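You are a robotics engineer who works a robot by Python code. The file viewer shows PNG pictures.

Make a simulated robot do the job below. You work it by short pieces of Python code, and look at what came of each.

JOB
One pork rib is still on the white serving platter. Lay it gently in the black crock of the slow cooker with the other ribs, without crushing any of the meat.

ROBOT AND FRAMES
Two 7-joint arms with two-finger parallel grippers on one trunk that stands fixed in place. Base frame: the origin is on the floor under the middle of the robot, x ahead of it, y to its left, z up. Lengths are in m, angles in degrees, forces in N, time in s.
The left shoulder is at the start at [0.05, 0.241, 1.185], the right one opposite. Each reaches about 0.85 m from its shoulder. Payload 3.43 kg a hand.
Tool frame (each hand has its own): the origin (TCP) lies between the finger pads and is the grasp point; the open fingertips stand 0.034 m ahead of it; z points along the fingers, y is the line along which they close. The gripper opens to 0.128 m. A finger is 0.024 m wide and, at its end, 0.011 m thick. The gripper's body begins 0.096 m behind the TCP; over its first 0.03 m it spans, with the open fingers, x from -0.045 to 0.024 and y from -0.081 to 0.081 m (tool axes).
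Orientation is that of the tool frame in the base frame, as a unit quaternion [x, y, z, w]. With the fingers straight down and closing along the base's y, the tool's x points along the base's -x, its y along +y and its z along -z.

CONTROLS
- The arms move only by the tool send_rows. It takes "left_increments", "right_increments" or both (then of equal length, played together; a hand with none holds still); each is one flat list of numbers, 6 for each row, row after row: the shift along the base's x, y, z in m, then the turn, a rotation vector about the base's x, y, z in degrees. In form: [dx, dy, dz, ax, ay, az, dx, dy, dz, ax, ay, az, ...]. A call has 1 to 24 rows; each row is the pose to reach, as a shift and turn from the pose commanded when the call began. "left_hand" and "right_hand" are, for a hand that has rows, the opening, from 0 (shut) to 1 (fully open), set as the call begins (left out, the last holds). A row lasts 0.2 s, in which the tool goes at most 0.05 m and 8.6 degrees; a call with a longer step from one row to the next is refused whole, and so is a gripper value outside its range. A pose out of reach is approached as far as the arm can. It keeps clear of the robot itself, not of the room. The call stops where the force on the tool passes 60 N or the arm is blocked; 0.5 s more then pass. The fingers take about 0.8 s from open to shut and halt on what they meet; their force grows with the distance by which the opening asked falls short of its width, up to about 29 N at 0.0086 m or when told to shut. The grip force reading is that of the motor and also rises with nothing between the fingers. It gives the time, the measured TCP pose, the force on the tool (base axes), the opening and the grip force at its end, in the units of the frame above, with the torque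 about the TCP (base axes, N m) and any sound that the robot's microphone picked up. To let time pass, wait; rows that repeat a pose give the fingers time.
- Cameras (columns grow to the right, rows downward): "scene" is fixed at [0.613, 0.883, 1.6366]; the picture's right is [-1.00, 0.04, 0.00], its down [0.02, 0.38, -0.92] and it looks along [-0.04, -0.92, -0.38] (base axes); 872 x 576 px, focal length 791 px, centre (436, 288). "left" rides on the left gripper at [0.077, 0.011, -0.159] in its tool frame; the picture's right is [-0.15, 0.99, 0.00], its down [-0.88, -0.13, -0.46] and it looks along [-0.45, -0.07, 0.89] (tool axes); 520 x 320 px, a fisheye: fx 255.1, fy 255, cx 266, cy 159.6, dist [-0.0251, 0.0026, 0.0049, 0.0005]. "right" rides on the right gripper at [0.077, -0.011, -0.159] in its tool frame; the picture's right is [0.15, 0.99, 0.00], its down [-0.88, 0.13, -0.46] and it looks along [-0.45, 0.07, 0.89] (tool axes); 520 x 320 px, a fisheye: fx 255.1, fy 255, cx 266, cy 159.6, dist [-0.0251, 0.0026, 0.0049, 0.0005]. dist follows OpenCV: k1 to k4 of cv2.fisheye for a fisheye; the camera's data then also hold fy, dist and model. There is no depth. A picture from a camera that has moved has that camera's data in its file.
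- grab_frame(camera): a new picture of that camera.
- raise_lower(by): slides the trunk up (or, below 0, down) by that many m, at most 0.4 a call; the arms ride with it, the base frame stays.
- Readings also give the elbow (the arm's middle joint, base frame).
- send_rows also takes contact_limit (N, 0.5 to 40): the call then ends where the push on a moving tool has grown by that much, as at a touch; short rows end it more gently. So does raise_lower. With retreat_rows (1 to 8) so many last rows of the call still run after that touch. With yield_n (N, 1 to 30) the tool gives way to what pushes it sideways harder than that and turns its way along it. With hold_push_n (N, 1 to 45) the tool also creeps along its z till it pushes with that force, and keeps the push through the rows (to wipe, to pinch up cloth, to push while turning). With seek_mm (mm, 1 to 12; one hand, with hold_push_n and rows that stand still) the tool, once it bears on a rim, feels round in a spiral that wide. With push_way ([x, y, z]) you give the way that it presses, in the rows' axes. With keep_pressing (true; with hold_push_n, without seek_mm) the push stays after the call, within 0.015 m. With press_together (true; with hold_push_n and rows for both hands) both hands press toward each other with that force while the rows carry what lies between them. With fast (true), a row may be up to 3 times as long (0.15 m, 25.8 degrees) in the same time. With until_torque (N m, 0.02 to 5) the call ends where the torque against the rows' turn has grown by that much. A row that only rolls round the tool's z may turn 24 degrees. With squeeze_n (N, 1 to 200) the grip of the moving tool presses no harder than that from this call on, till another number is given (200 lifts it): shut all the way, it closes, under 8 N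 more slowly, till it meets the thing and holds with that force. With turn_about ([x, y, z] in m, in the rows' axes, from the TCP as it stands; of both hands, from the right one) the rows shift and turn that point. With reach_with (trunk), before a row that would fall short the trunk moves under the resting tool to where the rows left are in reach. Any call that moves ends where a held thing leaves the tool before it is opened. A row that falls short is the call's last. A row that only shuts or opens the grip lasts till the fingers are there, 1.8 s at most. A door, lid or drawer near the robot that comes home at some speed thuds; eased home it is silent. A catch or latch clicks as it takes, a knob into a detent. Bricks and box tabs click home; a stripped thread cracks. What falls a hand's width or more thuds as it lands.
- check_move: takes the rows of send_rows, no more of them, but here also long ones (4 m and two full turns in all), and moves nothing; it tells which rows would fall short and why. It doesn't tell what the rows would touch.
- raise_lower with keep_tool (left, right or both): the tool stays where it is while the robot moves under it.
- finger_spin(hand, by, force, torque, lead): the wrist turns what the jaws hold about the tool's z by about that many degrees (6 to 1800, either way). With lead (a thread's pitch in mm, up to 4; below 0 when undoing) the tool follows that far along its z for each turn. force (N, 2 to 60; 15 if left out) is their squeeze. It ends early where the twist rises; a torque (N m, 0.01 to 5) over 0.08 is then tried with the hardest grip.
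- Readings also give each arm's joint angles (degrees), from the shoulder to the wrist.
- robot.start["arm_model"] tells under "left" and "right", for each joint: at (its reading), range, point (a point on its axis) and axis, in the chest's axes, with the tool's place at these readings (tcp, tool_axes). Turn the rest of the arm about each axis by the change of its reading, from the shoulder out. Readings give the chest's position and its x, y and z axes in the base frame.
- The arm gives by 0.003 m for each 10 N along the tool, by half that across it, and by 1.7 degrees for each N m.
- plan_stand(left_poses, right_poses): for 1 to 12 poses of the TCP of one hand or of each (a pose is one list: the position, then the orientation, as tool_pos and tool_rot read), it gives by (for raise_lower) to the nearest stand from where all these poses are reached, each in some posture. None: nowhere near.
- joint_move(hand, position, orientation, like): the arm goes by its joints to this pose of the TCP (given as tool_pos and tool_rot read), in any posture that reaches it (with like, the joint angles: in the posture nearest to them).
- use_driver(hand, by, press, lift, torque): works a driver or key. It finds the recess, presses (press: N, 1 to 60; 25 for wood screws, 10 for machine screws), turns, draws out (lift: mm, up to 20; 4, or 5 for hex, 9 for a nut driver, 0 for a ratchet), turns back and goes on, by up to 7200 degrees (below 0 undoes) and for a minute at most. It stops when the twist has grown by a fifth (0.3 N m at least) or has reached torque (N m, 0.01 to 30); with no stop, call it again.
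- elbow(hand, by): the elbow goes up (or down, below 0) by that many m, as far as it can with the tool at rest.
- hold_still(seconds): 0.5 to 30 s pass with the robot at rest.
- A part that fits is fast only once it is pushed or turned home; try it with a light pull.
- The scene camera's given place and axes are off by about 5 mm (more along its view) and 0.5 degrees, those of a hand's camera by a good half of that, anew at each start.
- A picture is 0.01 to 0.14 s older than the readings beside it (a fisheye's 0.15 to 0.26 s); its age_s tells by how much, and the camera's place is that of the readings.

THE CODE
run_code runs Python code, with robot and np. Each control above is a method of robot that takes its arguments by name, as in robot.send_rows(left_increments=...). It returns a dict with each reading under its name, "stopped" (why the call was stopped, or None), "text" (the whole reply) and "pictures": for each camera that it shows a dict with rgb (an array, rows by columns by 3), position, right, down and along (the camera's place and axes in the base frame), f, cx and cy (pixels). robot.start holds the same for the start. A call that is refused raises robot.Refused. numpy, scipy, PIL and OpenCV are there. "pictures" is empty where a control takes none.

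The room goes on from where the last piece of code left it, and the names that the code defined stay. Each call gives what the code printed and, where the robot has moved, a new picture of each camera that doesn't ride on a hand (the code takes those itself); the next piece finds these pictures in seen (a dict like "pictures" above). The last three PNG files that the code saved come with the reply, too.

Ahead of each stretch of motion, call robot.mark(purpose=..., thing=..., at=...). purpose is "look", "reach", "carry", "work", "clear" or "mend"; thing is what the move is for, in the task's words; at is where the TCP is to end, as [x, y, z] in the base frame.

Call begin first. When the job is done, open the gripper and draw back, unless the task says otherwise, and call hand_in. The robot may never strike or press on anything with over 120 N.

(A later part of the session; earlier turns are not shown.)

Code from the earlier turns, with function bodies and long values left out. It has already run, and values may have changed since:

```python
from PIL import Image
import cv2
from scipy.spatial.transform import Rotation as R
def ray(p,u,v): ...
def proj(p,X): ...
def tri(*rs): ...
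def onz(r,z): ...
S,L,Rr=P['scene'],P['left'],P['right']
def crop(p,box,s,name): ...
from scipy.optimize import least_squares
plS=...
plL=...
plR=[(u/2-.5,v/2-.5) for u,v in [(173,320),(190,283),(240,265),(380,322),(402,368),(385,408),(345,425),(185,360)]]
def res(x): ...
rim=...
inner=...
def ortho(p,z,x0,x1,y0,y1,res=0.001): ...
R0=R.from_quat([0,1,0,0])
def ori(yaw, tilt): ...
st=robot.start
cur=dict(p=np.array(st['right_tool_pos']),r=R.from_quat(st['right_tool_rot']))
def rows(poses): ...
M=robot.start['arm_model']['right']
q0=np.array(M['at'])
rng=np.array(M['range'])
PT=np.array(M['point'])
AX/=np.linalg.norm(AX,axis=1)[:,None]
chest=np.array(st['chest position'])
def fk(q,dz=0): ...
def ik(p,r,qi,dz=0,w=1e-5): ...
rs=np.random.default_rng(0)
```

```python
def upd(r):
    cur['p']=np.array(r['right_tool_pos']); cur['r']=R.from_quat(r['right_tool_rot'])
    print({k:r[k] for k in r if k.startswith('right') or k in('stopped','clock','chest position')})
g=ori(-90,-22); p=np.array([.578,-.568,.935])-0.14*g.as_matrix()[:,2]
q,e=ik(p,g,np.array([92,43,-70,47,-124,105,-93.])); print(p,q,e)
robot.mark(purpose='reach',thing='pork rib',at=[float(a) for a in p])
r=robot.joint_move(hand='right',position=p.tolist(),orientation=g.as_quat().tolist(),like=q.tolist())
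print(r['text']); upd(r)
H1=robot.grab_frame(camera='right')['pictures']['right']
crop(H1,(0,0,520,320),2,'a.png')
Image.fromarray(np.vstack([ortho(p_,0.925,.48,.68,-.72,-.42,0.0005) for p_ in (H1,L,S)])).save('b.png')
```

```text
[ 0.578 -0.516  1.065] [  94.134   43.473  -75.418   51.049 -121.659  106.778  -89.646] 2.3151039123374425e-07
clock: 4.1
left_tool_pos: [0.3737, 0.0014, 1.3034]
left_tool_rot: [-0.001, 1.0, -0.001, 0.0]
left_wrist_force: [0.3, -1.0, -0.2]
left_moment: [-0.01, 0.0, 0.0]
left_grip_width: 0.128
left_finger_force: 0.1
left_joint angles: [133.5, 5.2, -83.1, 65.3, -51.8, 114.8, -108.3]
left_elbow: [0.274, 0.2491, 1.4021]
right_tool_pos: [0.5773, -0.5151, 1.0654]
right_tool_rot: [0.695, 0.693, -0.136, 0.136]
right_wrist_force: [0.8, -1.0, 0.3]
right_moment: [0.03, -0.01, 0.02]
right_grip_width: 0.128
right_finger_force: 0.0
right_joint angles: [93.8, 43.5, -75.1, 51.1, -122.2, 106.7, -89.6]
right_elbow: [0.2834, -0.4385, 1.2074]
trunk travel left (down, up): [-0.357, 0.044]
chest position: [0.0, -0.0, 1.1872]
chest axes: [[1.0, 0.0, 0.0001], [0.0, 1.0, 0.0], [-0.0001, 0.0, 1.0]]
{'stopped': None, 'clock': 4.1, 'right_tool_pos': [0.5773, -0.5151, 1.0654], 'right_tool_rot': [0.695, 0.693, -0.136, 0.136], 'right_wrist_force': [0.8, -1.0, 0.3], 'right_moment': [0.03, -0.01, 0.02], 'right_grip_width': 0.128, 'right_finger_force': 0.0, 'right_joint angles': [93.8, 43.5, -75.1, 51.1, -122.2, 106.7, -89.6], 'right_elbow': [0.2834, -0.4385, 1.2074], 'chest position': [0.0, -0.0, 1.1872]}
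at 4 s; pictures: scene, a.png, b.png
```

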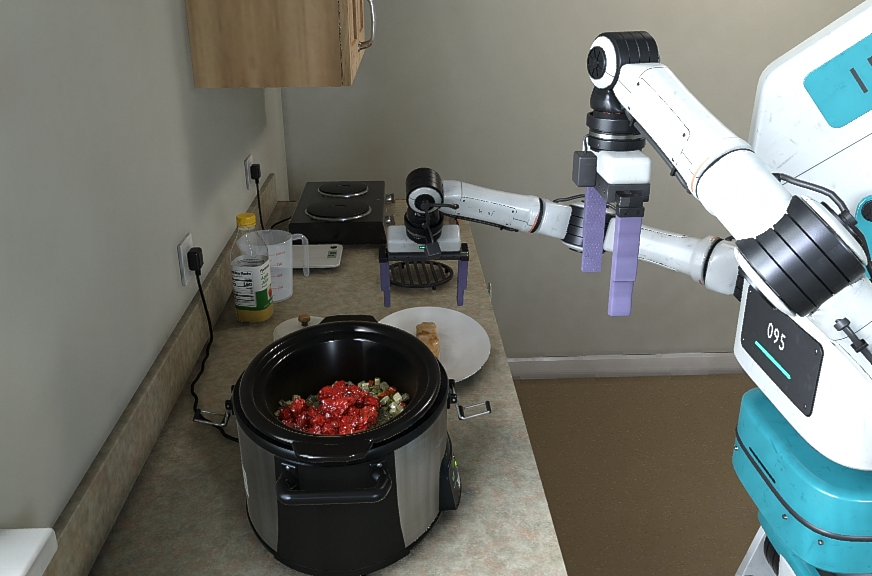

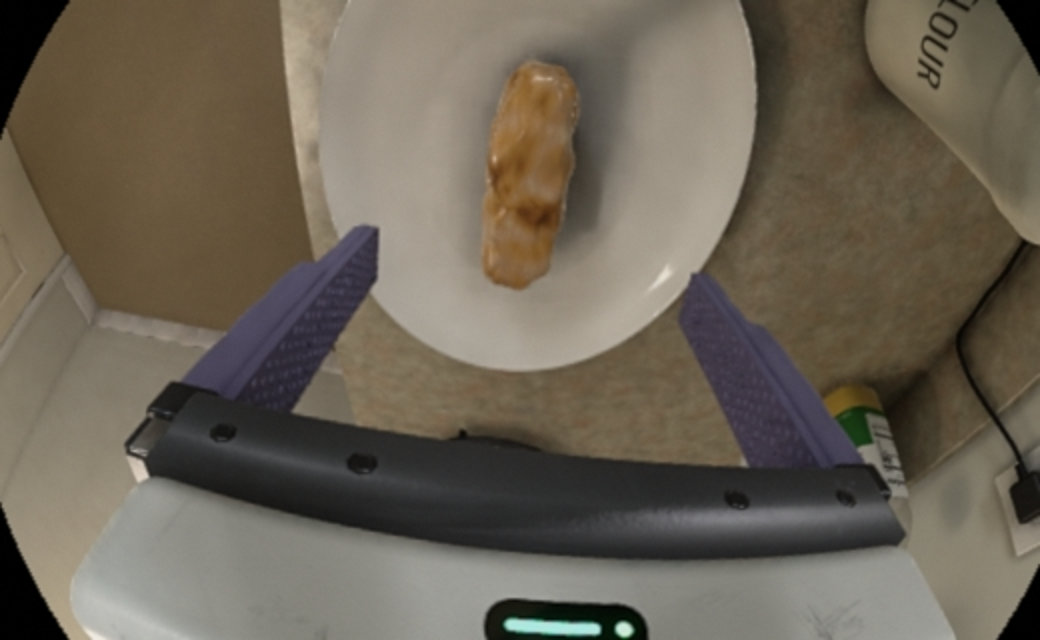

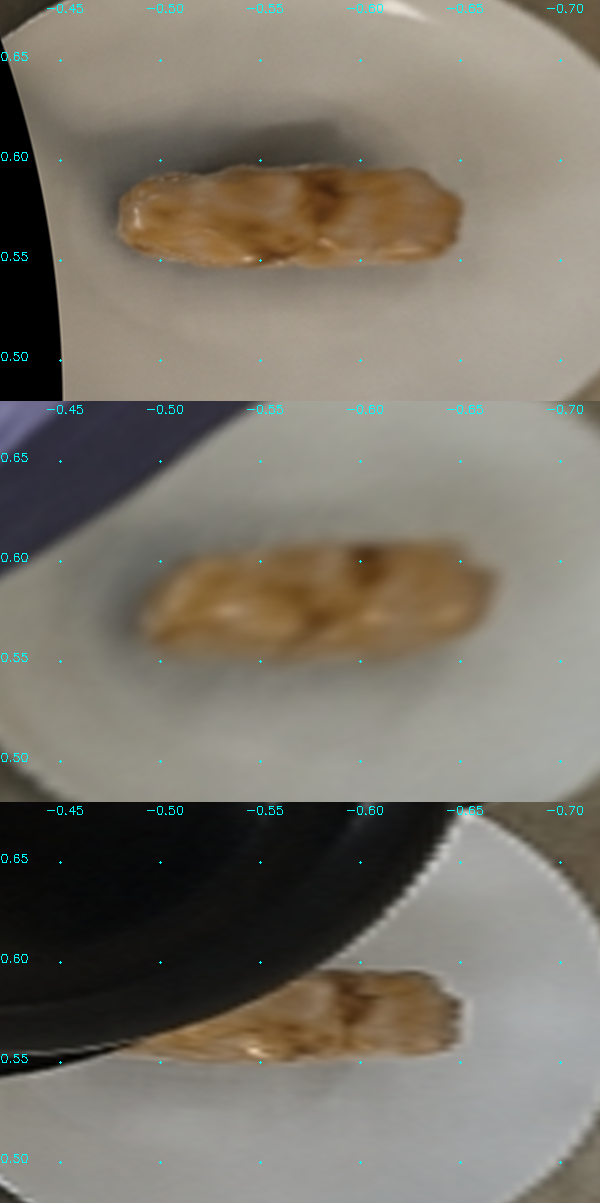

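```python
S1=seen['scene']; L1=robot.grab_frame(camera='left')['pictures']['left']
def marks(p,box,s,name,pts):
    im=Image.fromarray(p['rgb']).crop(box); im=np.array(im.resize((im.width*s,im.height*s),Image.BICUBIC))
    for X in pts:
        u=(proj(p,X)+.5-np.array(box[:2]))*s; cv2.circle(im,(int(u[0]),int(u[1])),2,(0,255,0),-1)
    Image.fromarray(im).save(name)
tips=[cur['p']+cur['r'].apply([a,b,.034]) for a in(-.012,.012) for b in (-.064,.064,-.075,.075)]
marks(S1,(370,240,500,370),8,'a.png',tips)
marks(L1,(20,120,150,240),8,'b.png',tips)
marks(H1,(140,0,400,200),4,'c.png',tips)
for z in (0.87,0.885,0.90,0.915):
    print(z,'edge H1',[onz(ray(H1,u/2-.5,v/2-.5),z)[:2] for u,v in [(281,10),(292,130),(313,255)]],
      'L',[onz(ray(L,u/2-.5,v/2-.5),z)[:2] for u,v in [(200,252),(100,283),(400,206)]],
      'R',[onz(ray(Rr,u/2-.5,v/2-.5),z)[:2] for u,v in [(200,227),(300,237),(500,262)]])
plH=[(u/2-.5,v/2-.5) for u,v in [(345,5),(325,70),(319,140),(335,225),(400,328),(460,360),(530,370),(600,353),(660,314),(725,228),(755,130),(752,45)]]
def res(x,sets):
    o=[]; c,s_=np.cos(x[5]),np.sin(x[5])
    for p,pts in sets:
        for u,v in pts:
            d=onz(ray(p,u,v),x[2])[:2]-x[:2]; a=c*d[0]+s_*d[1]; b=-s_*d[0]+c*d[1]
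            o.append((np.hypot(a/x[3],b/x[4])-1)*.15)
    return o
for sets in ([(S,plS),(L,plL),(Rr,plR),(H1,plH)],[(L,plL),(Rr,plR),(H1,plH)],[(S,plS),(H1,plH)],[(Rr,plR),(H1,plH)]):
    s=least_squares(res,[.57,-.57,.92,.13,.19,0],args=(sets,)); print(s.x,np.std(s.fun))
```

```text
0.87 edge H1 [array([ 0.394, -0.471]), array([ 0.392, -0.567]), array([ 0.39 , -0.696])] L [array([ 0.418, -0.494]), array([ 0.419, -0.757]), array([ 0.42 , -0.171])] R [array([ 0.422, -0.701]), array([ 0.423, -0.533]), array([ 0.425, -0.267])]
0.885 edge H1 [array([ 0.402, -0.466]), array([ 0.4  , -0.558]), array([ 0.398, -0.681])] L [array([ 0.415, -0.481]), array([ 0.416, -0.738]), array([ 0.416, -0.166])] R [array([ 0.416, -0.69 ]), array([ 0.417, -0.526]), array([ 0.419, -0.266])]
0.9 edge H1 [array([ 0.41 , -0.462]), array([ 0.409, -0.549]), array([ 0.407, -0.666])] L [array([ 0.412, -0.468]), array([ 0.413, -0.718]), array([ 0.413, -0.162])] R [array([ 0.41 , -0.678]), array([ 0.412, -0.519]), array([ 0.414, -0.266])]
0.915 edge H1 [array([ 0.418, -0.458]), array([ 0.417, -0.54 ]), array([ 0.415, -0.651])] L [array([ 0.409, -0.455]), array([ 0.41 , -0.699]), array([ 0.41 , -0.157])] R [array([ 0.405, -0.667]), array([ 0.406, -0.512]), array([ 0.408, -0.266])]
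[ 0.575 -0.565  0.924  0.131  0.185  0.011] 0.008199653274178556
[ 0.571 -0.557  0.939  0.127  0.181  0.022] 0.005432051734651245
[ 0.574 -0.569  0.917  0.134  0.188 -0.043] 0.0053408982621607
[ 0.57  -0.557  0.932  0.129  0.183  0.008] 0.0034888319900429825
at 4 s; pictures: a.png, b.png, c.png
```

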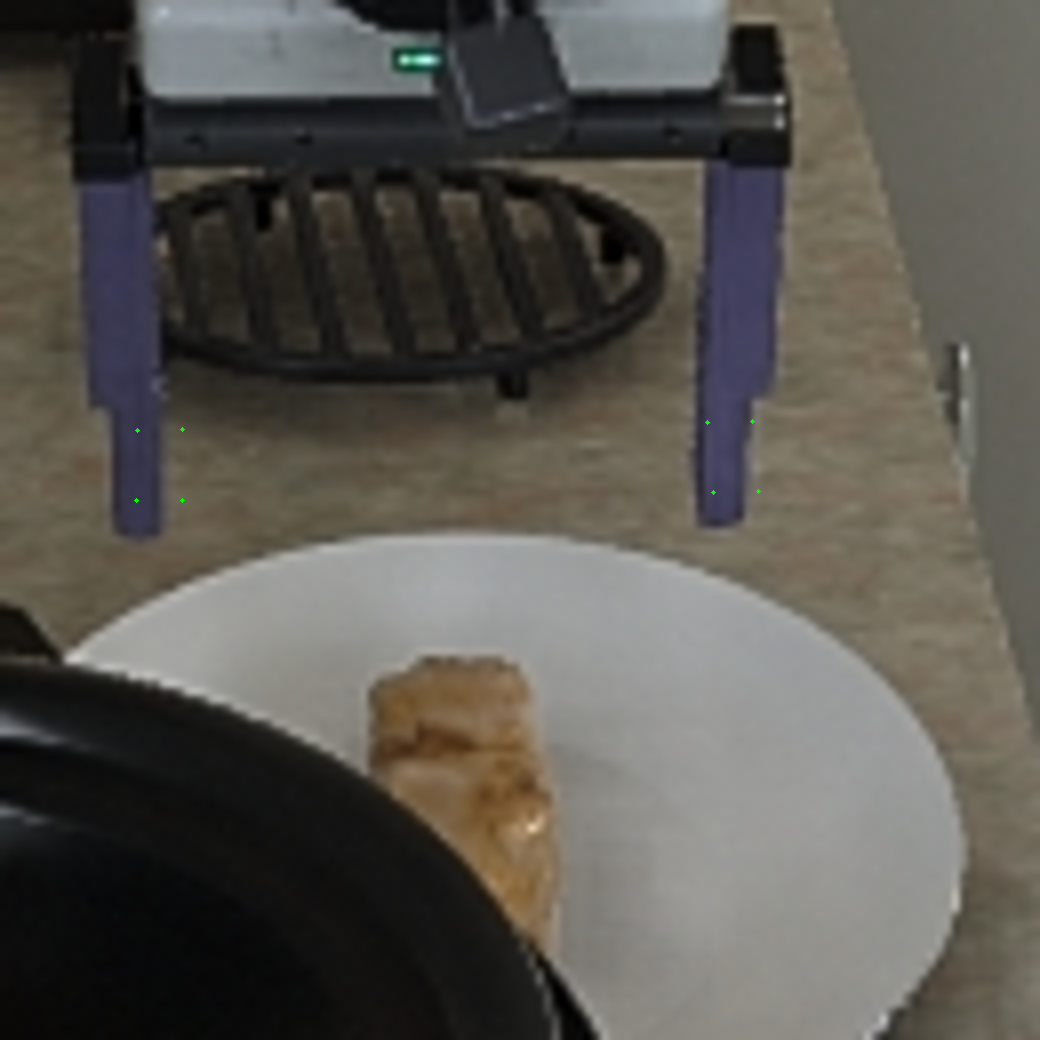

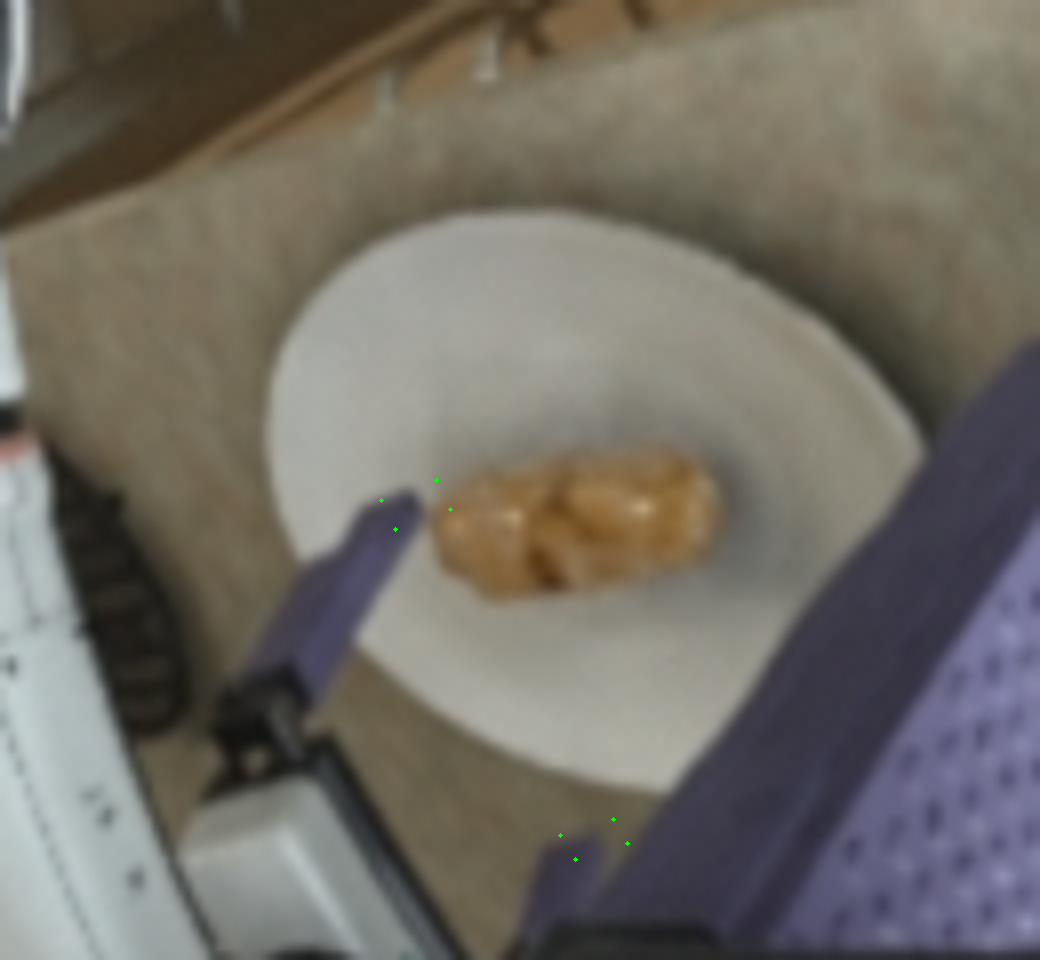

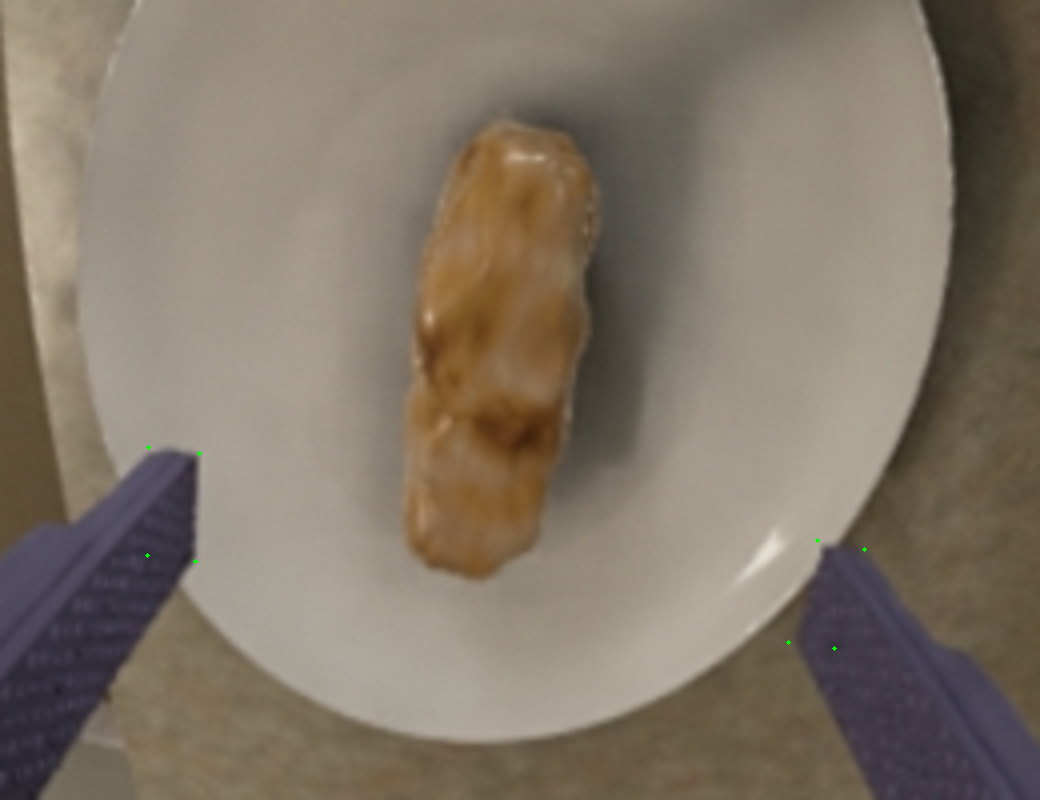

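```python
def fixS(p):
    p=dict(p); p['cx']=436-2.3; p['cy']=288+4.3; return p
Sc=fixS(S); Lc=dict(L); Lc['cx']-=3.0; Lc['cy']+=1.5
for sets in ([(Sc,plS),(Lc,plL),(Rr,plR),(H1,plH)],[(Sc,plS),(H1,plH)]):
    s=least_squares(res,[.57,-.57,.92,.13,.19,0],args=(sets,)); print(s.x,np.std(s.fun))
h=lambda u,v: ray(H1,140+u/4-.5,v/4-.5); sc=lambda u,v: ray(Sc,370+u/9-.5,295+v/9-.5); l=lambda u,v: ray(Lc,40+u/9-.5,130+v/9-.5)
print('spot',tri(h(515,430),sc(472,340)),tri(h(515,430),sc(472,340),l(430,540)))
print('spot2',tri(h(430,352),sc(592,390)),tri(h(430,352),sc(592,390),l(445,465)))
print('far end',tri(h(465,577),sc(520,243)))
for z in (.92,.93,.94,.95):
    print(z,[onz(h(u,v),z)[:2] for u,v in [(520,123),(465,577),(417,320),(588,335),(440,200),(598,215),(406,480),(548,500)]])
for z in (1.09,1.10,1.11,1.12):
    a=np.array([onz(ray(Sc,u,v),z) for u,v in rim]); b=np.array([onz(ray(Sc,u,v),z) for u,v in inner])
    print(z,a.min(0),a.max(0),b.min(0),b.max(0), onz(ray(Lc,470/2,418/2),z))
```

```text
[ 0.57  -0.555  0.934  0.127  0.182  0.003] 0.0028881759117705616
[ 0.571 -0.56   0.93   0.129  0.185 -0.039] 0.0016342533500950513
spot (array([ 0.579, -0.559,  0.953]), [0.0003, 0.0003]) (array([ 0.579, -0.562,  0.949]), [0.0014, 0.0023, 0.003])
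spot2 (array([ 0.553, -0.539,  0.95 ]), [0.0002, 0.0002]) (array([ 0.552, -0.541,  0.947]), [0.001, 0.0021, 0.0028])
far end (array([ 0.569, -0.629,  0.945]), [0.0032, 0.0032])
0.92 [array([ 0.568, -0.48 ]), array([ 0.573, -0.656]), array([ 0.547, -0.548]), array([ 0.598, -0.545]), array([ 0.55 , -0.507]), array([ 0.594, -0.504]), array([ 0.548, -0.612]), array([ 0.597, -0.613])]
0.93 [array([ 0.568, -0.477]), array([ 0.573, -0.645]), array([ 0.548, -0.542]), array([ 0.597, -0.539]), array([ 0.55 , -0.502]), array([ 0.592, -0.5  ]), array([ 0.549, -0.604]), array([ 0.596, -0.604])]
0.94 [array([ 0.568, -0.473]), array([ 0.573, -0.635]), array([ 0.548, -0.536]), array([ 0.596, -0.533]), array([ 0.551, -0.498]), array([ 0.591, -0.495]), array([ 0.55 , -0.595]), array([ 0.595, -0.595])]
0.95 [array([ 0.568, -0.469]), array([ 0.572, -0.625]), array([ 0.549, -0.529]), array([ 0.594, -0.526]), array([ 0.552, -0.493]), array([ 0.59 , -0.491]), array([ 0.55 , -0.586]), array([ 0.593, -0.586])]
1.09 [ 0.563 -0.32   1.09 ] [0.847 0.046 1.09 ] [ 0.593 -0.246  1.09 ] [0.807 0.027 1.09 ] [ 0.577 -0.083  1.09 ]
1.1 [ 0.564 -0.298  1.1  ] [0.842 0.061 1.1  ] [ 0.593 -0.226  1.1  ] [0.804 0.043 1.1  ] [ 0.57 -0.08  1.1 ]
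1.11 [ 0.565 -0.276  1.11 ] [0.838 0.076 1.11 ] [ 0.594 -0.205  1.11 ] [0.8   0.058 1.11 ] [ 0.562 -0.078  1.11 ]
1.12 [ 0.566 -0.254  1.12 ] [0.834 0.092 1.12 ] [ 0.594 -0.184  1.12 ] [0.797 0.074 1.12 ] [ 0.555 -0.075  1.12 ]
at 4 s; pictures: none, as the robot has not moved
```

```python
from scipy.spatial.transform import Slerp
def line(p1,r1,n,ease=True):
    sl=Slerp([0,1],R.concatenate([cur['r'],r1])); o=[]
    for i in range(1,n+1):
        s=i/n
        if ease: s=0.5-0.5*np.cos(np.pi*s)
        o.append((cur['p']+(np.array(p1)-cur['p'])*s,sl(s)))
    return o
def show(r): print({k:r[k] for k in r if k.startswith('right') or k in('stopped','clock','chest position') or 'sound' in k})
cur['p']=p.copy(); cur['r']=g   # commanded pose
g2=ori(-88.7,-22); G=np.array([.572,-.548,.954])
ps=line(G-0.015*g2.as_matrix()[:,2],g2,6)
c=robot.check_move(right_increments=rows(ps+[(G,g2)]))['text']; print(c)
if 'short' not in c:
    robot.mark(purpose='reach',thing='pork rib',at=G.tolist())
    r=robot.send_rows(right_increments=rows(ps),right_hand=0.58); show(r)
    cur['p'],cur['r']=ps[-1]
    if not r['stopped']:
        ps=line(G,g2,3,False)
        r=robot.send_rows(right_increments=rows(ps),contact_limit=4); show(r)
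        cur['p'],cur['r']=ps[-1]
    H2=robot.grab_frame(camera='right')['pictures']['right']; L2=robot.grab_frame(camera='left')['pictures']['left']
    crop(H2,(0,0,520,320),2,'a.png'); crop(L2,(20,120,150,240),8,'b.png')
    Image.fromarray(np.vstack([ortho(p_,0.95,.50,.65,-.67,-.45,0.0003) for p_ in (H1,H2)])).save('c.png')
```

```text
every row is in reach
{'stopped': None, 'clock': 5.6, 'right_tool_pos': [0.5732, -0.5434, 0.9691], 'right_tool_rot': [0.686, 0.701, -0.134, 0.137], 'right_wrist_force': [0.5, 0.4, 0.7], 'right_moment': [-0.01, 0.05, 0.04], 'right_grip_width': 0.0743, 'right_finger_force': 0.1, 'right_joint angles': [83.4, 48.0, -75.9, 53.5, -121.2, 95.6, -88.7], 'right_elbow': [0.2726, -0.4583, 1.1668], "right joints allow a turn about the tool's z of": [270.0, -80.0], 'chest position': [0.0001, -0.0, 1.1872]}
{'stopped': None, 'clock': 6.6, 'right_tool_pos': [0.5717, -0.5486, 0.9532], 'right_tool_rot': [0.686, 0.701, -0.134, 0.137], 'right_wrist_force': [0.2, 0.5, 0.2], 'right_moment': [0.0, 0.05, -0.02], 'right_grip_width': 0.0743, 'right_finger_force': 0.1, 'right_joint angles': [81.8, 48.3, -76.1, 53.0, -121.1, 93.6, -88.7], 'right_elbow': [0.2692, -0.4614, 1.1614], "right joints allow a turn about the tool's z of": [270.0, -80.0], 'chest position': [0.0001, -0.0001, 1.1872]}
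at 7 s; pictures: scene, a.png, b.png, c.png
```

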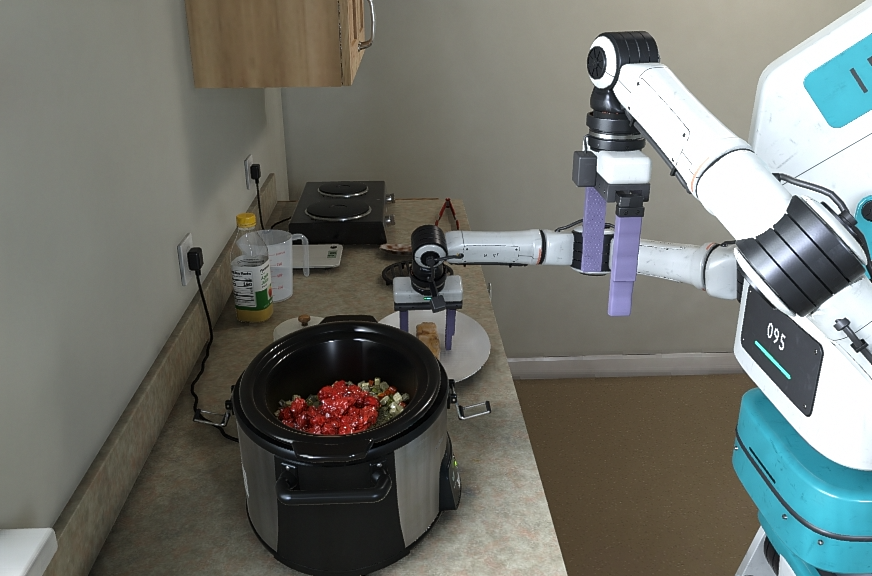

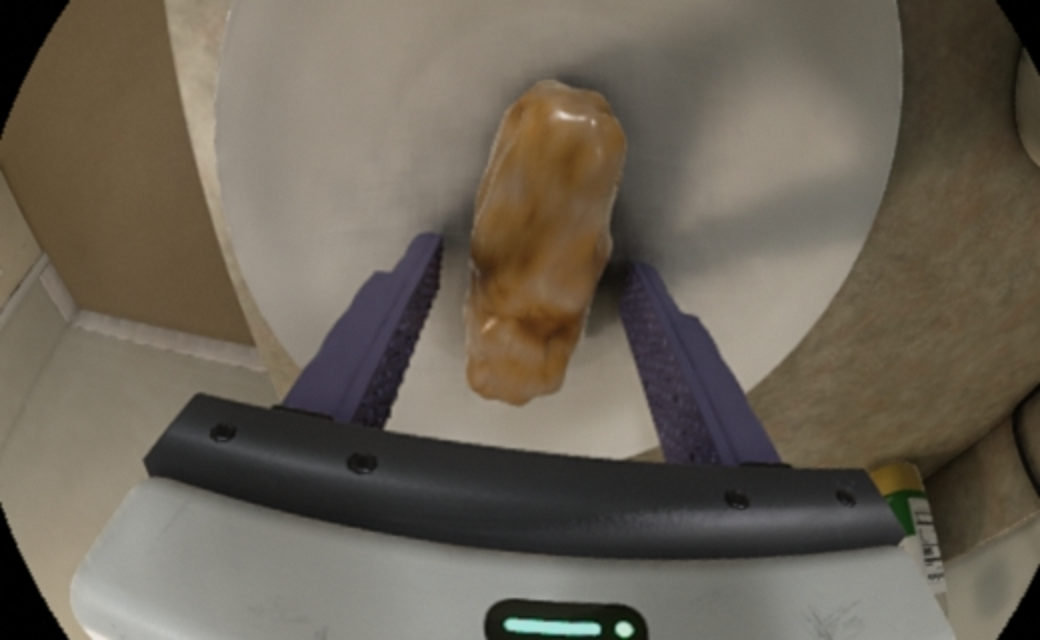

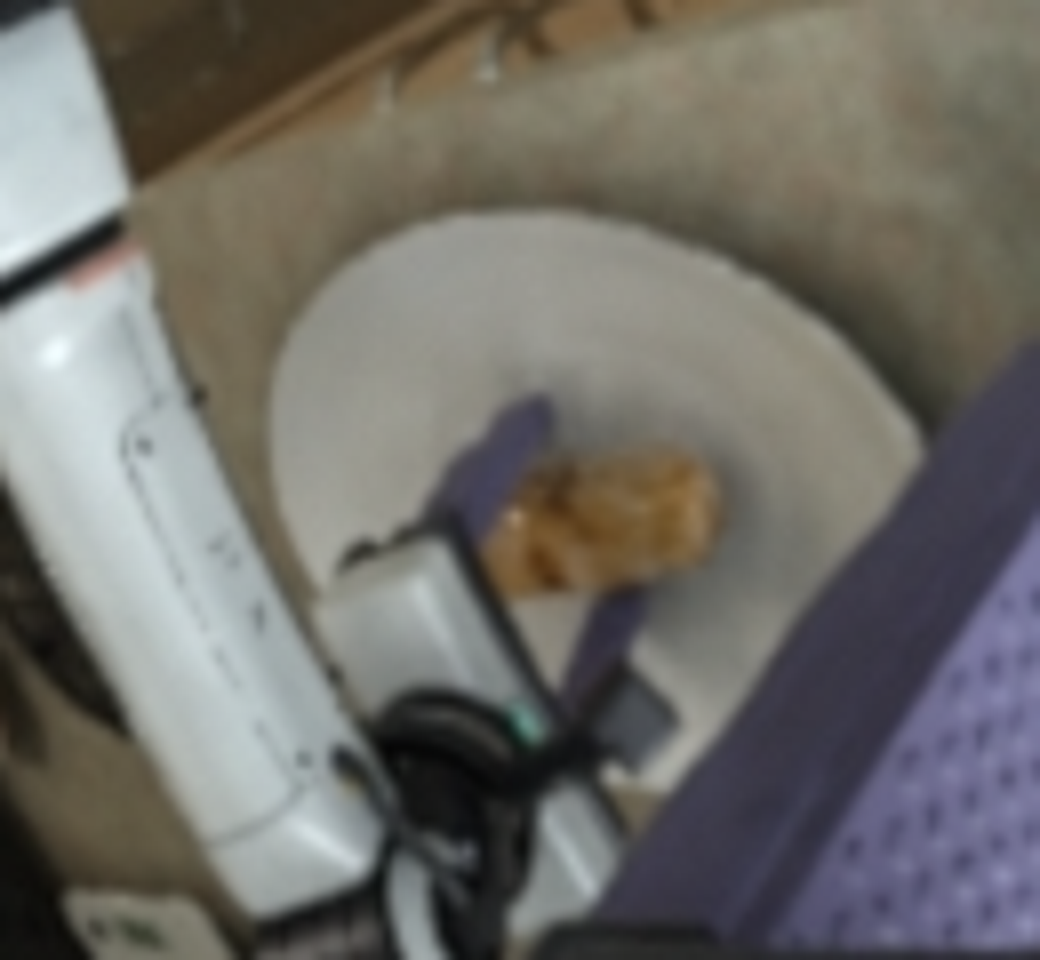

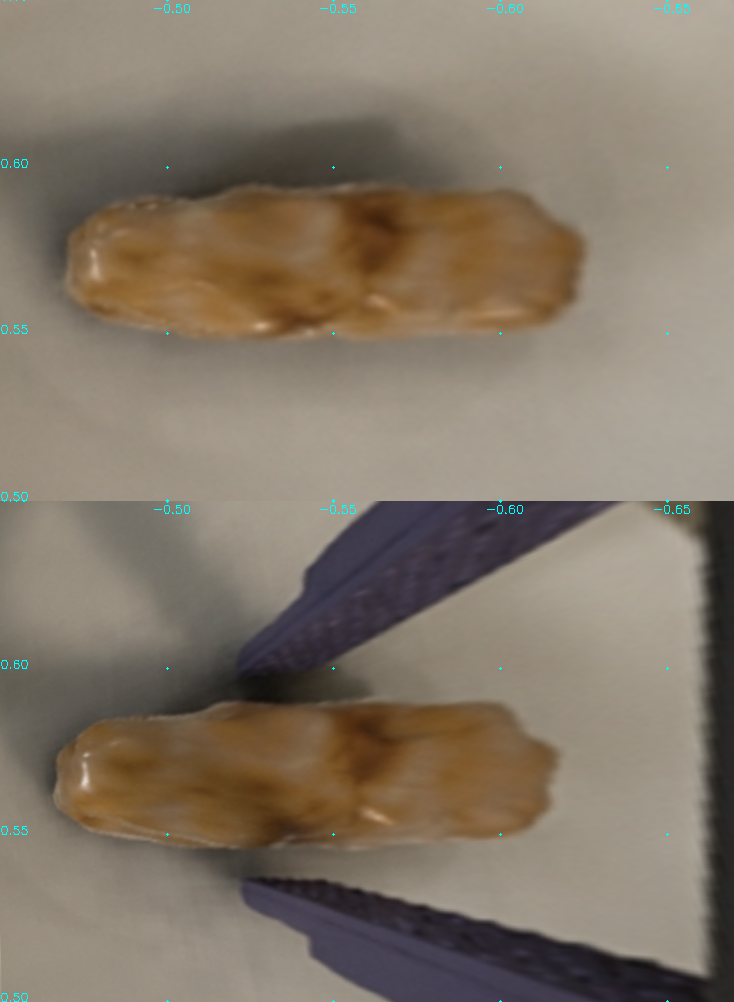

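```python
r=robot.send_rows(right_increments=[0]*6,right_hand=0,squeeze_n=5); show(r)
H3=robot.grab_frame(camera='right'); show(H3); H3=H3['pictures']['right']
crop(H3,(0,0,520,320),2,'a.png')
from scipy.interpolate import CubicSpline
def path(way,n):
    # way: list of (pos, yaw, tilt)
    W=np.array([list(a)+[b,c] for a,b,c in way],float)
    d=np.r_[0,np.cumsum(np.maximum(np.linalg.norm(np.diff(W[:,:3],axis=0),axis=1)/.05,np.linalg.norm(np.diff(W[:,3:],axis=0),axis=1)/8.6))]
    from scipy.interpolate import PchipInterpolator as PI
    f=PI(d/d[-1],W); v=np.minimum(np.minimum(np.arange(1,n+1),np.arange(n,0,-1)),4.); s=np.cumsum(v)/v.sum()
    return [(w[:3],ori(w[3],w[4])) for w in f(s)]
for end in ([.66,-.15,1.19],[.68,-.12,1.18]):
  for yw,tl in ((-30,-24),(-15,-24),(0,-22)):
    ps=path([(G,-88.7,-22),([.572,-.535,1.06],-88.7,-22),([.575,-.46,1.17],-78,-22),([.61,-.32,1.195],(yw-78)/2,-23),(end,yw,tl)],22)
    print(end,yw,tl,robot.check_move(right_increments=rows(ps))['text'])
```

```text
{'stopped': None, 'clock': 9.4, 'right_tool_pos': [0.572, -0.5487, 0.9537], 'right_tool_rot': [0.687, 0.701, -0.135, 0.136], 'right_wrist_force': [-1.4, 0.8, 1.1], 'right_mean force': [-0.05, -0.07, 0.04], 'right_moment': [0.01, 0.0, 0.0], 'right_grip_width': 0.0431, 'right_finger_force': 4.6, 'right_joint angles': [81.9, 48.1, -76.2, 52.7, -121.1, 93.7, -88.9], 'right_elbow': [0.2703, -0.456, 1.1584], "right joints allow a turn about the tool's z of": [270.0, -80.0], 'chest position': [0.0001, -0.0, 1.1871]}
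{'stopped': None}
[0.66, -0.15, 1.19] -30 -24 every row is in reach
[0.66, -0.15, 1.19] -15 -24 every row is in reach
[0.66, -0.15, 1.19] 0 -22 every row is in reach
[0.68, -0.12, 1.18] -30 -24 every row is in reach
[0.68, -0.12, 1.18] -15 -24 every row is in reach
[0.68, -0.12, 1.18] 0 -22 every row is in reach
at 9 s; pictures: scene, a.png
```

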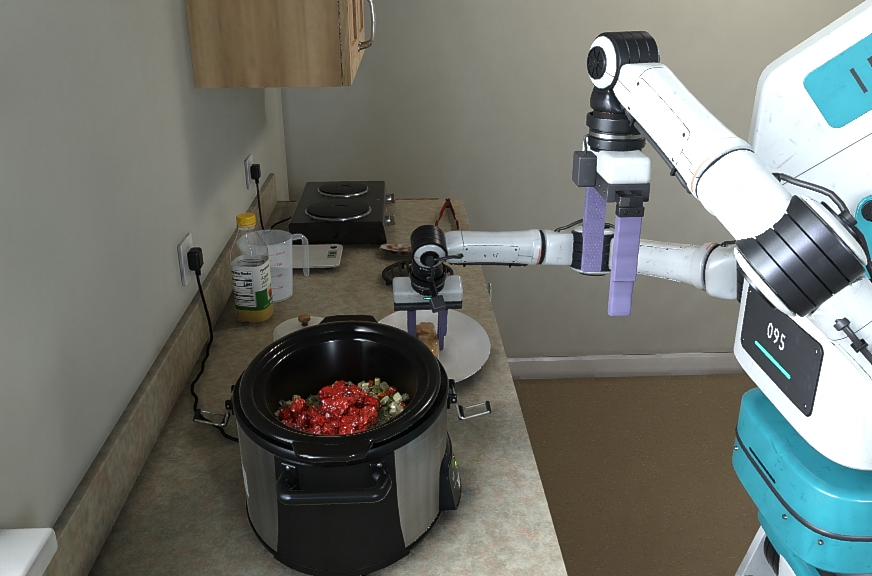

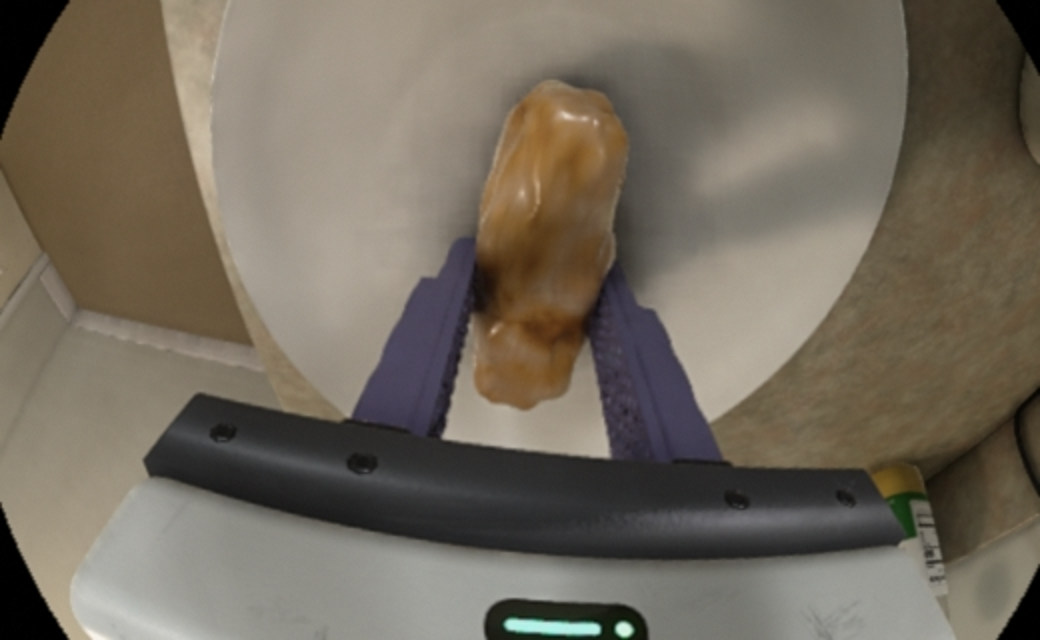

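```python
robot.mark(purpose='carry',thing='pork rib',at=[.572,-.545,1.0])
ps=line([.572,-.545,1.0],g2,4)
r=robot.send_rows(right_increments=rows(ps)); show(r); cur['p'],cur['r']=ps[-1]
H4=robot.grab_frame(camera='right')['pictures']['right']; L4=robot.grab_frame(camera='left')['pictures']['left']
crop(H4,(0,0,520,320),2,'a.png'); crop(L4,(20,120,150,240),6,'b.png')
```

```text
{'stopped': None, 'clock': 10.6, 'right_tool_pos': [0.5726, -0.5465, 0.9993], 'right_tool_rot': [0.687, 0.702, -0.134, 0.136], 'right_wrist_force': [-1.3, 0.0, -1.3], 'right_moment': [0.02, 0.0, 0.0], 'right_grip_width': 0.0435, 'right_finger_force': 5.9, 'right_joint angles': [86.7, 47.9, -75.8, 52.8, -121.2, 98.5, -90.5], 'right_elbow': [0.2678, -0.456, 1.1809], "right joints allow a turn about the tool's z of": [270.0, -80.0], 'chest position': [0.0003, -0.0002, 1.1871]}
at 11 s; pictures: scene, a.png, b.png
```

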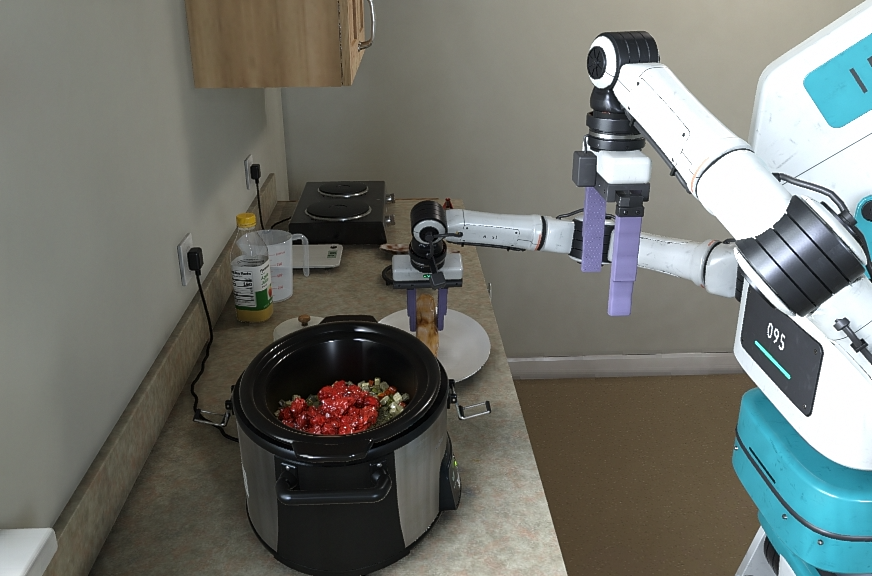

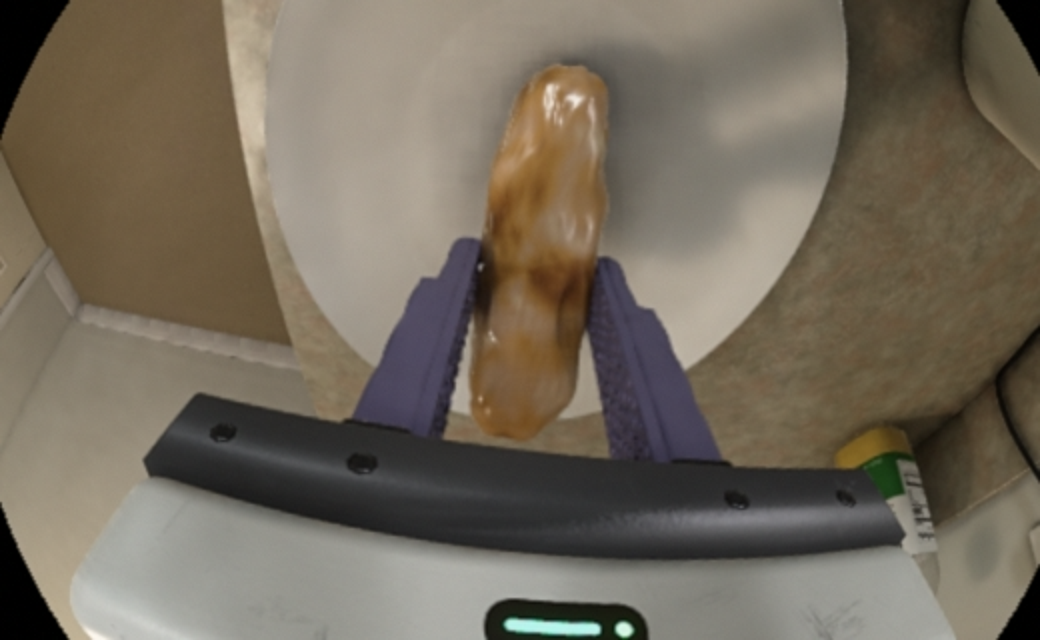

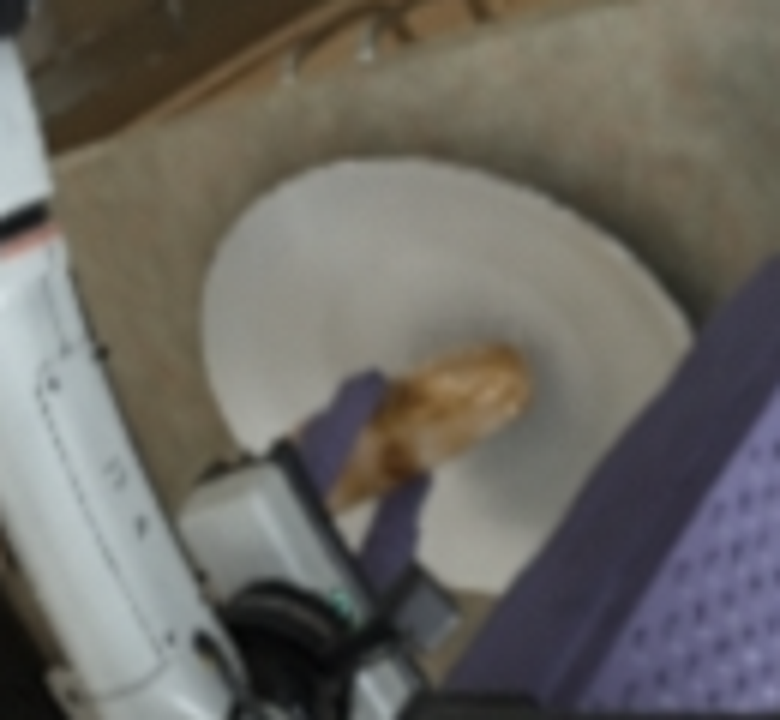

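```python
S4=fixS(seen['scene'])
crop(S4,(390,275,470,365),10,'a.png')
im=Image.new('RGB',(1200,1050))
for i,p_ in enumerate((H3,H4)):
    im.paste(Image.fromarray(p_['rgb']).crop((210,20,330,230)).resize((600,1050),Image.BICUBIC),(600*i,0))
im.save('b.png')
im=Image.new('RGB',(1200,600))
for i,p_ in enumerate((L,L4)):
    im.paste(Image.fromarray(p_['rgb']).crop((65,162,115,212)).resize((600,600),Image.BICUBIC),(600*i,0))
im.save('c.png')
print(H3['position'],H4['position'])
```

```text
[ 0.557 -0.419  1.071] [ 0.557 -0.417  1.118]
at 11 s; pictures: a.png, b.png, c.png
```

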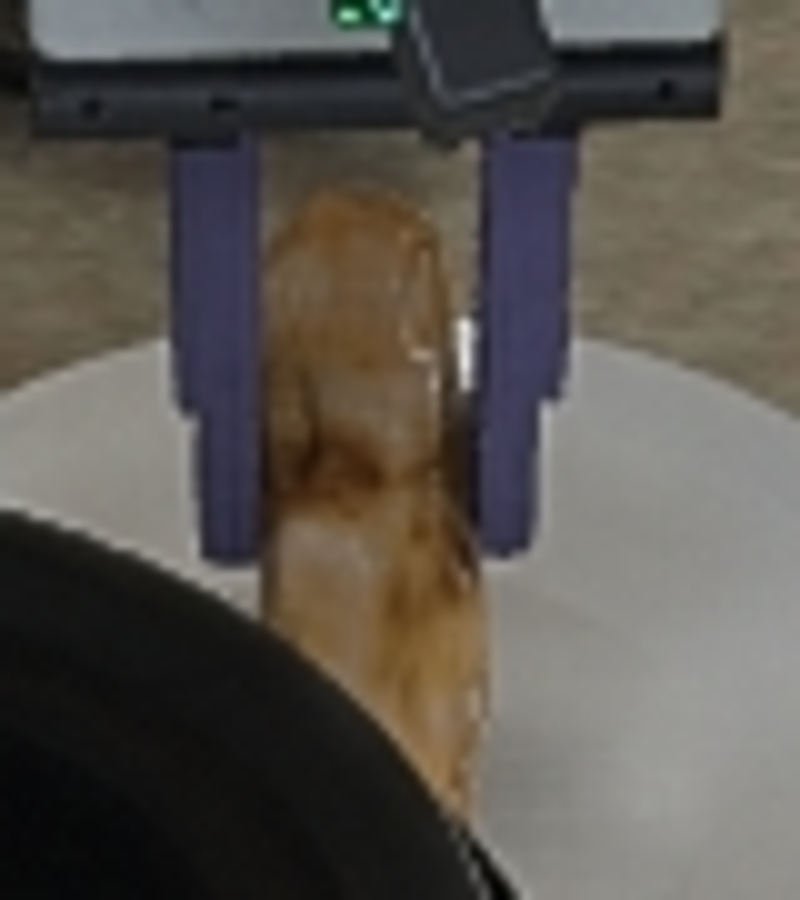

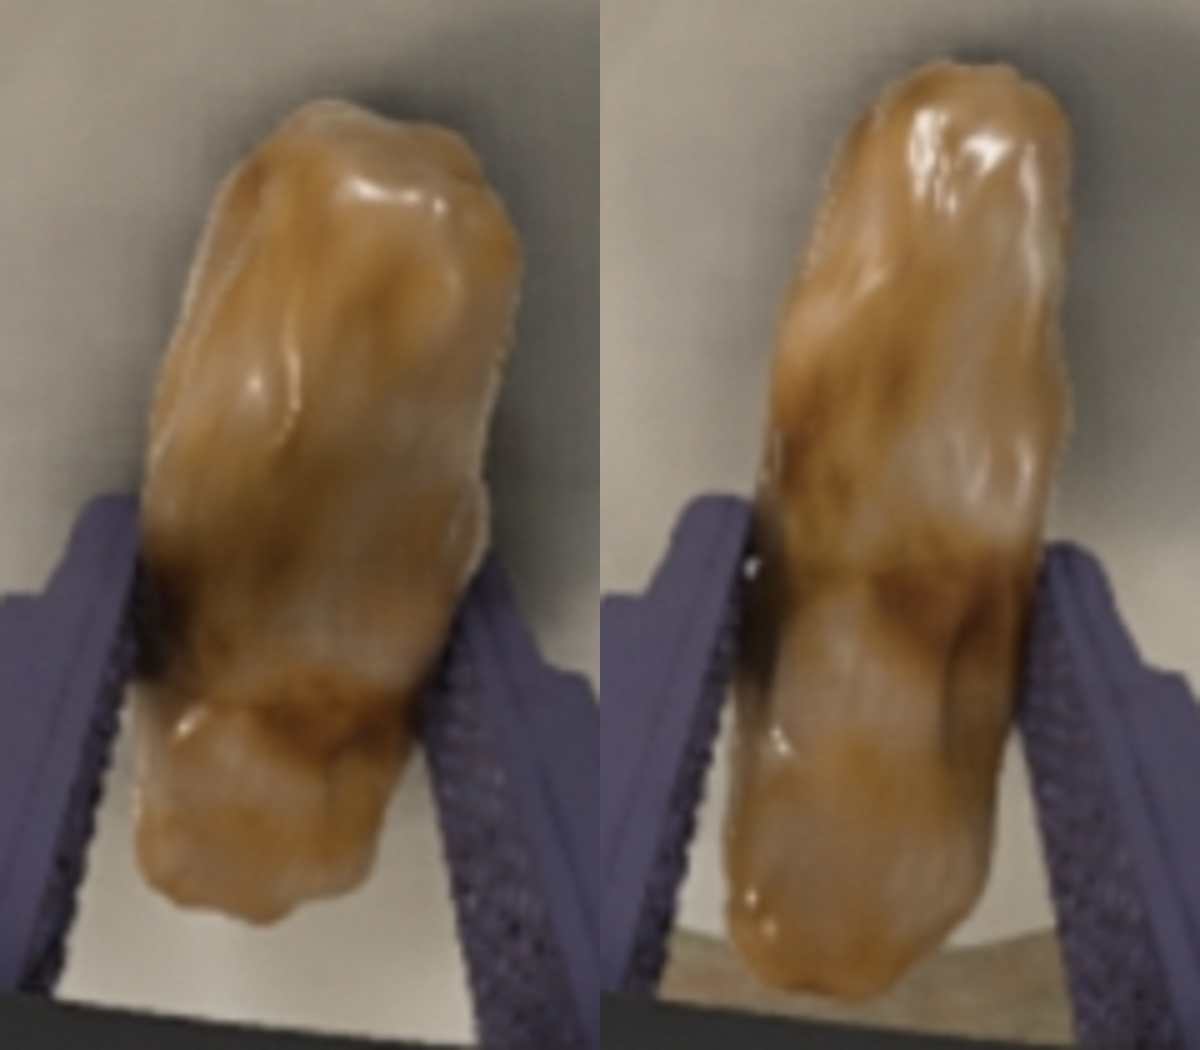

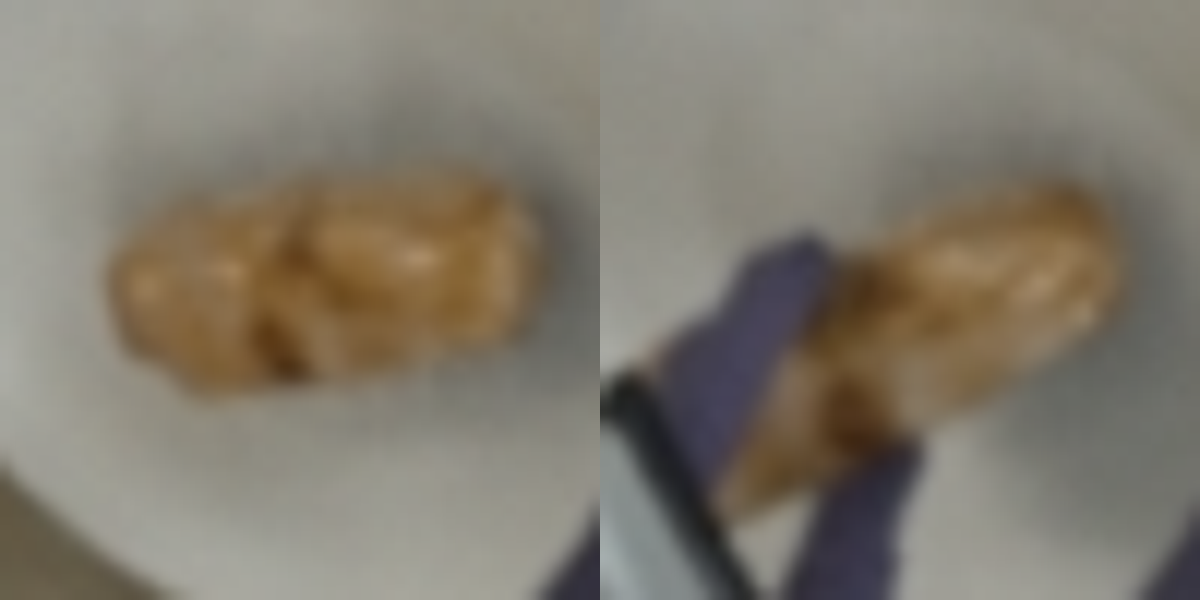

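```python
h4=lambda u,v: ray(H4,210+(u-600)/5-.5,20+v/5-.5); h3=lambda u,v: ray(H3,210+u/5-.5,20+v/5-.5); s4=lambda u,v: ray(S4,390+u/10-.5,275+v/10-.5)
A=np.array([tri(h(515,430),sc(472,340),h3(320,722))[0],tri(h(430,352),sc(592,390),h3(160,600))[0],tri(h(465,577),sc(520,243),h3(255,922))[0]])
B=np.array([tri(h4(940,610),s4(335,470))[0],tri(h4(795,430),s4(455,560))[0],tri(h4(850,998),s4(350,188))[0]])
print(A,B,sep='\n')
B2=B-(H4['position']-H3['position'])
a=A[:,1]+1j*A[:,2]; b=B2[:,1]+1j*B2[:,2]
w=np.sum((b-b.mean())*np.conj(a-a.mean())); w/=abs(w); c=(b.mean()-w*a.mean())/(1-w)
print(np.degrees(np.angle(w)),c)
print([onz(h4(960,62),z) for z in (.91,.92,.93)], [onz(h3(330,100),z) for z in (.91,.92,.93)])
```

```text
[[ 0.579 -0.56   0.952]
 [ 0.553 -0.54   0.95 ]
 [ 0.572 -0.622  0.95 ]]
[[ 0.578 -0.549  0.982]
 [ 0.554 -0.529  0.971]
 [ 0.573 -0.589  1.027]]
-45.132770508587676 (-0.5700647608943425+0.9288556549888047j)
[array([ 0.57 , -0.491,  0.91 ]), array([ 0.569, -0.487,  0.92 ]), array([ 0.569, -0.484,  0.93 ])] [array([ 0.564, -0.483,  0.91 ]), array([ 0.564, -0.479,  0.92 ]), array([ 0.563, -0.475,  0.93 ])]
at 11 s; pictures: none, as the robot has not moved
```

```python
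def planeview(p,o,ea,eb,A=(-.1,.1),Bb=(-.04,.04),res=.0002):
    a=np.arange(*A,res); b=np.arange(*Bb,res); aa,bb=np.meshgrid(a,b)
    d=o+aa[...,None]*ea+bb[...,None]*eb-p['position']
    x,y,zz=d@p['right'],d@p['down'],d@p['along']
    if p.get('model')=='fisheye':
        r=np.hypot(x,y); t=np.arctan2(r,zz); k=p['dist']; td=t*(1+k[0]*t**2+k[1]*t**4+k[2]*t**6+k[3]*t**8)
        u=p['cx']+p['f']*td*x/r; v=p['cy']+p['fy']*td*y/r
    else: u=p['cx']+p['f']*x/zz; v=p['cy']+p['f']*y/zz
    im=cv2.remap(np.ascontiguousarray(p['rgb']),u.astype('f4'),v.astype('f4'),cv2.INTER_CUBIC)
    for t in np.arange(-.09,.095,.01):
        j=int(round((t-A[0])/res)); cv2.putText(im,'%d'%round(t*1000),(j-10,12),0,.4,(0,255,255))
        for s in(-.022,0,.022): cv2.circle(im,(j,int(round((s-Bb[0])/res))),1,(0,255,255),-1)
    return im
eb=g2.as_matrix()[:,1]; e0=np.cross([0,0,1],eb); th=np.radians(42)
piv=np.array([.5725,-.569,.93])
e1=e0*np.cos(th)-np.array([0,0,1])*np.sin(th)
Image.fromarray(np.vstack([planeview(H1,piv,e0,eb,A=(-.09,.11)),planeview(H3,piv,e0,eb,A=(-.09,.11)),planeview(H4,piv+H4['position']-H3['position'],e1,eb,A=(-.09,.11))])).save('a.png')
```

```text
at 11 s; pictures: a.png
```

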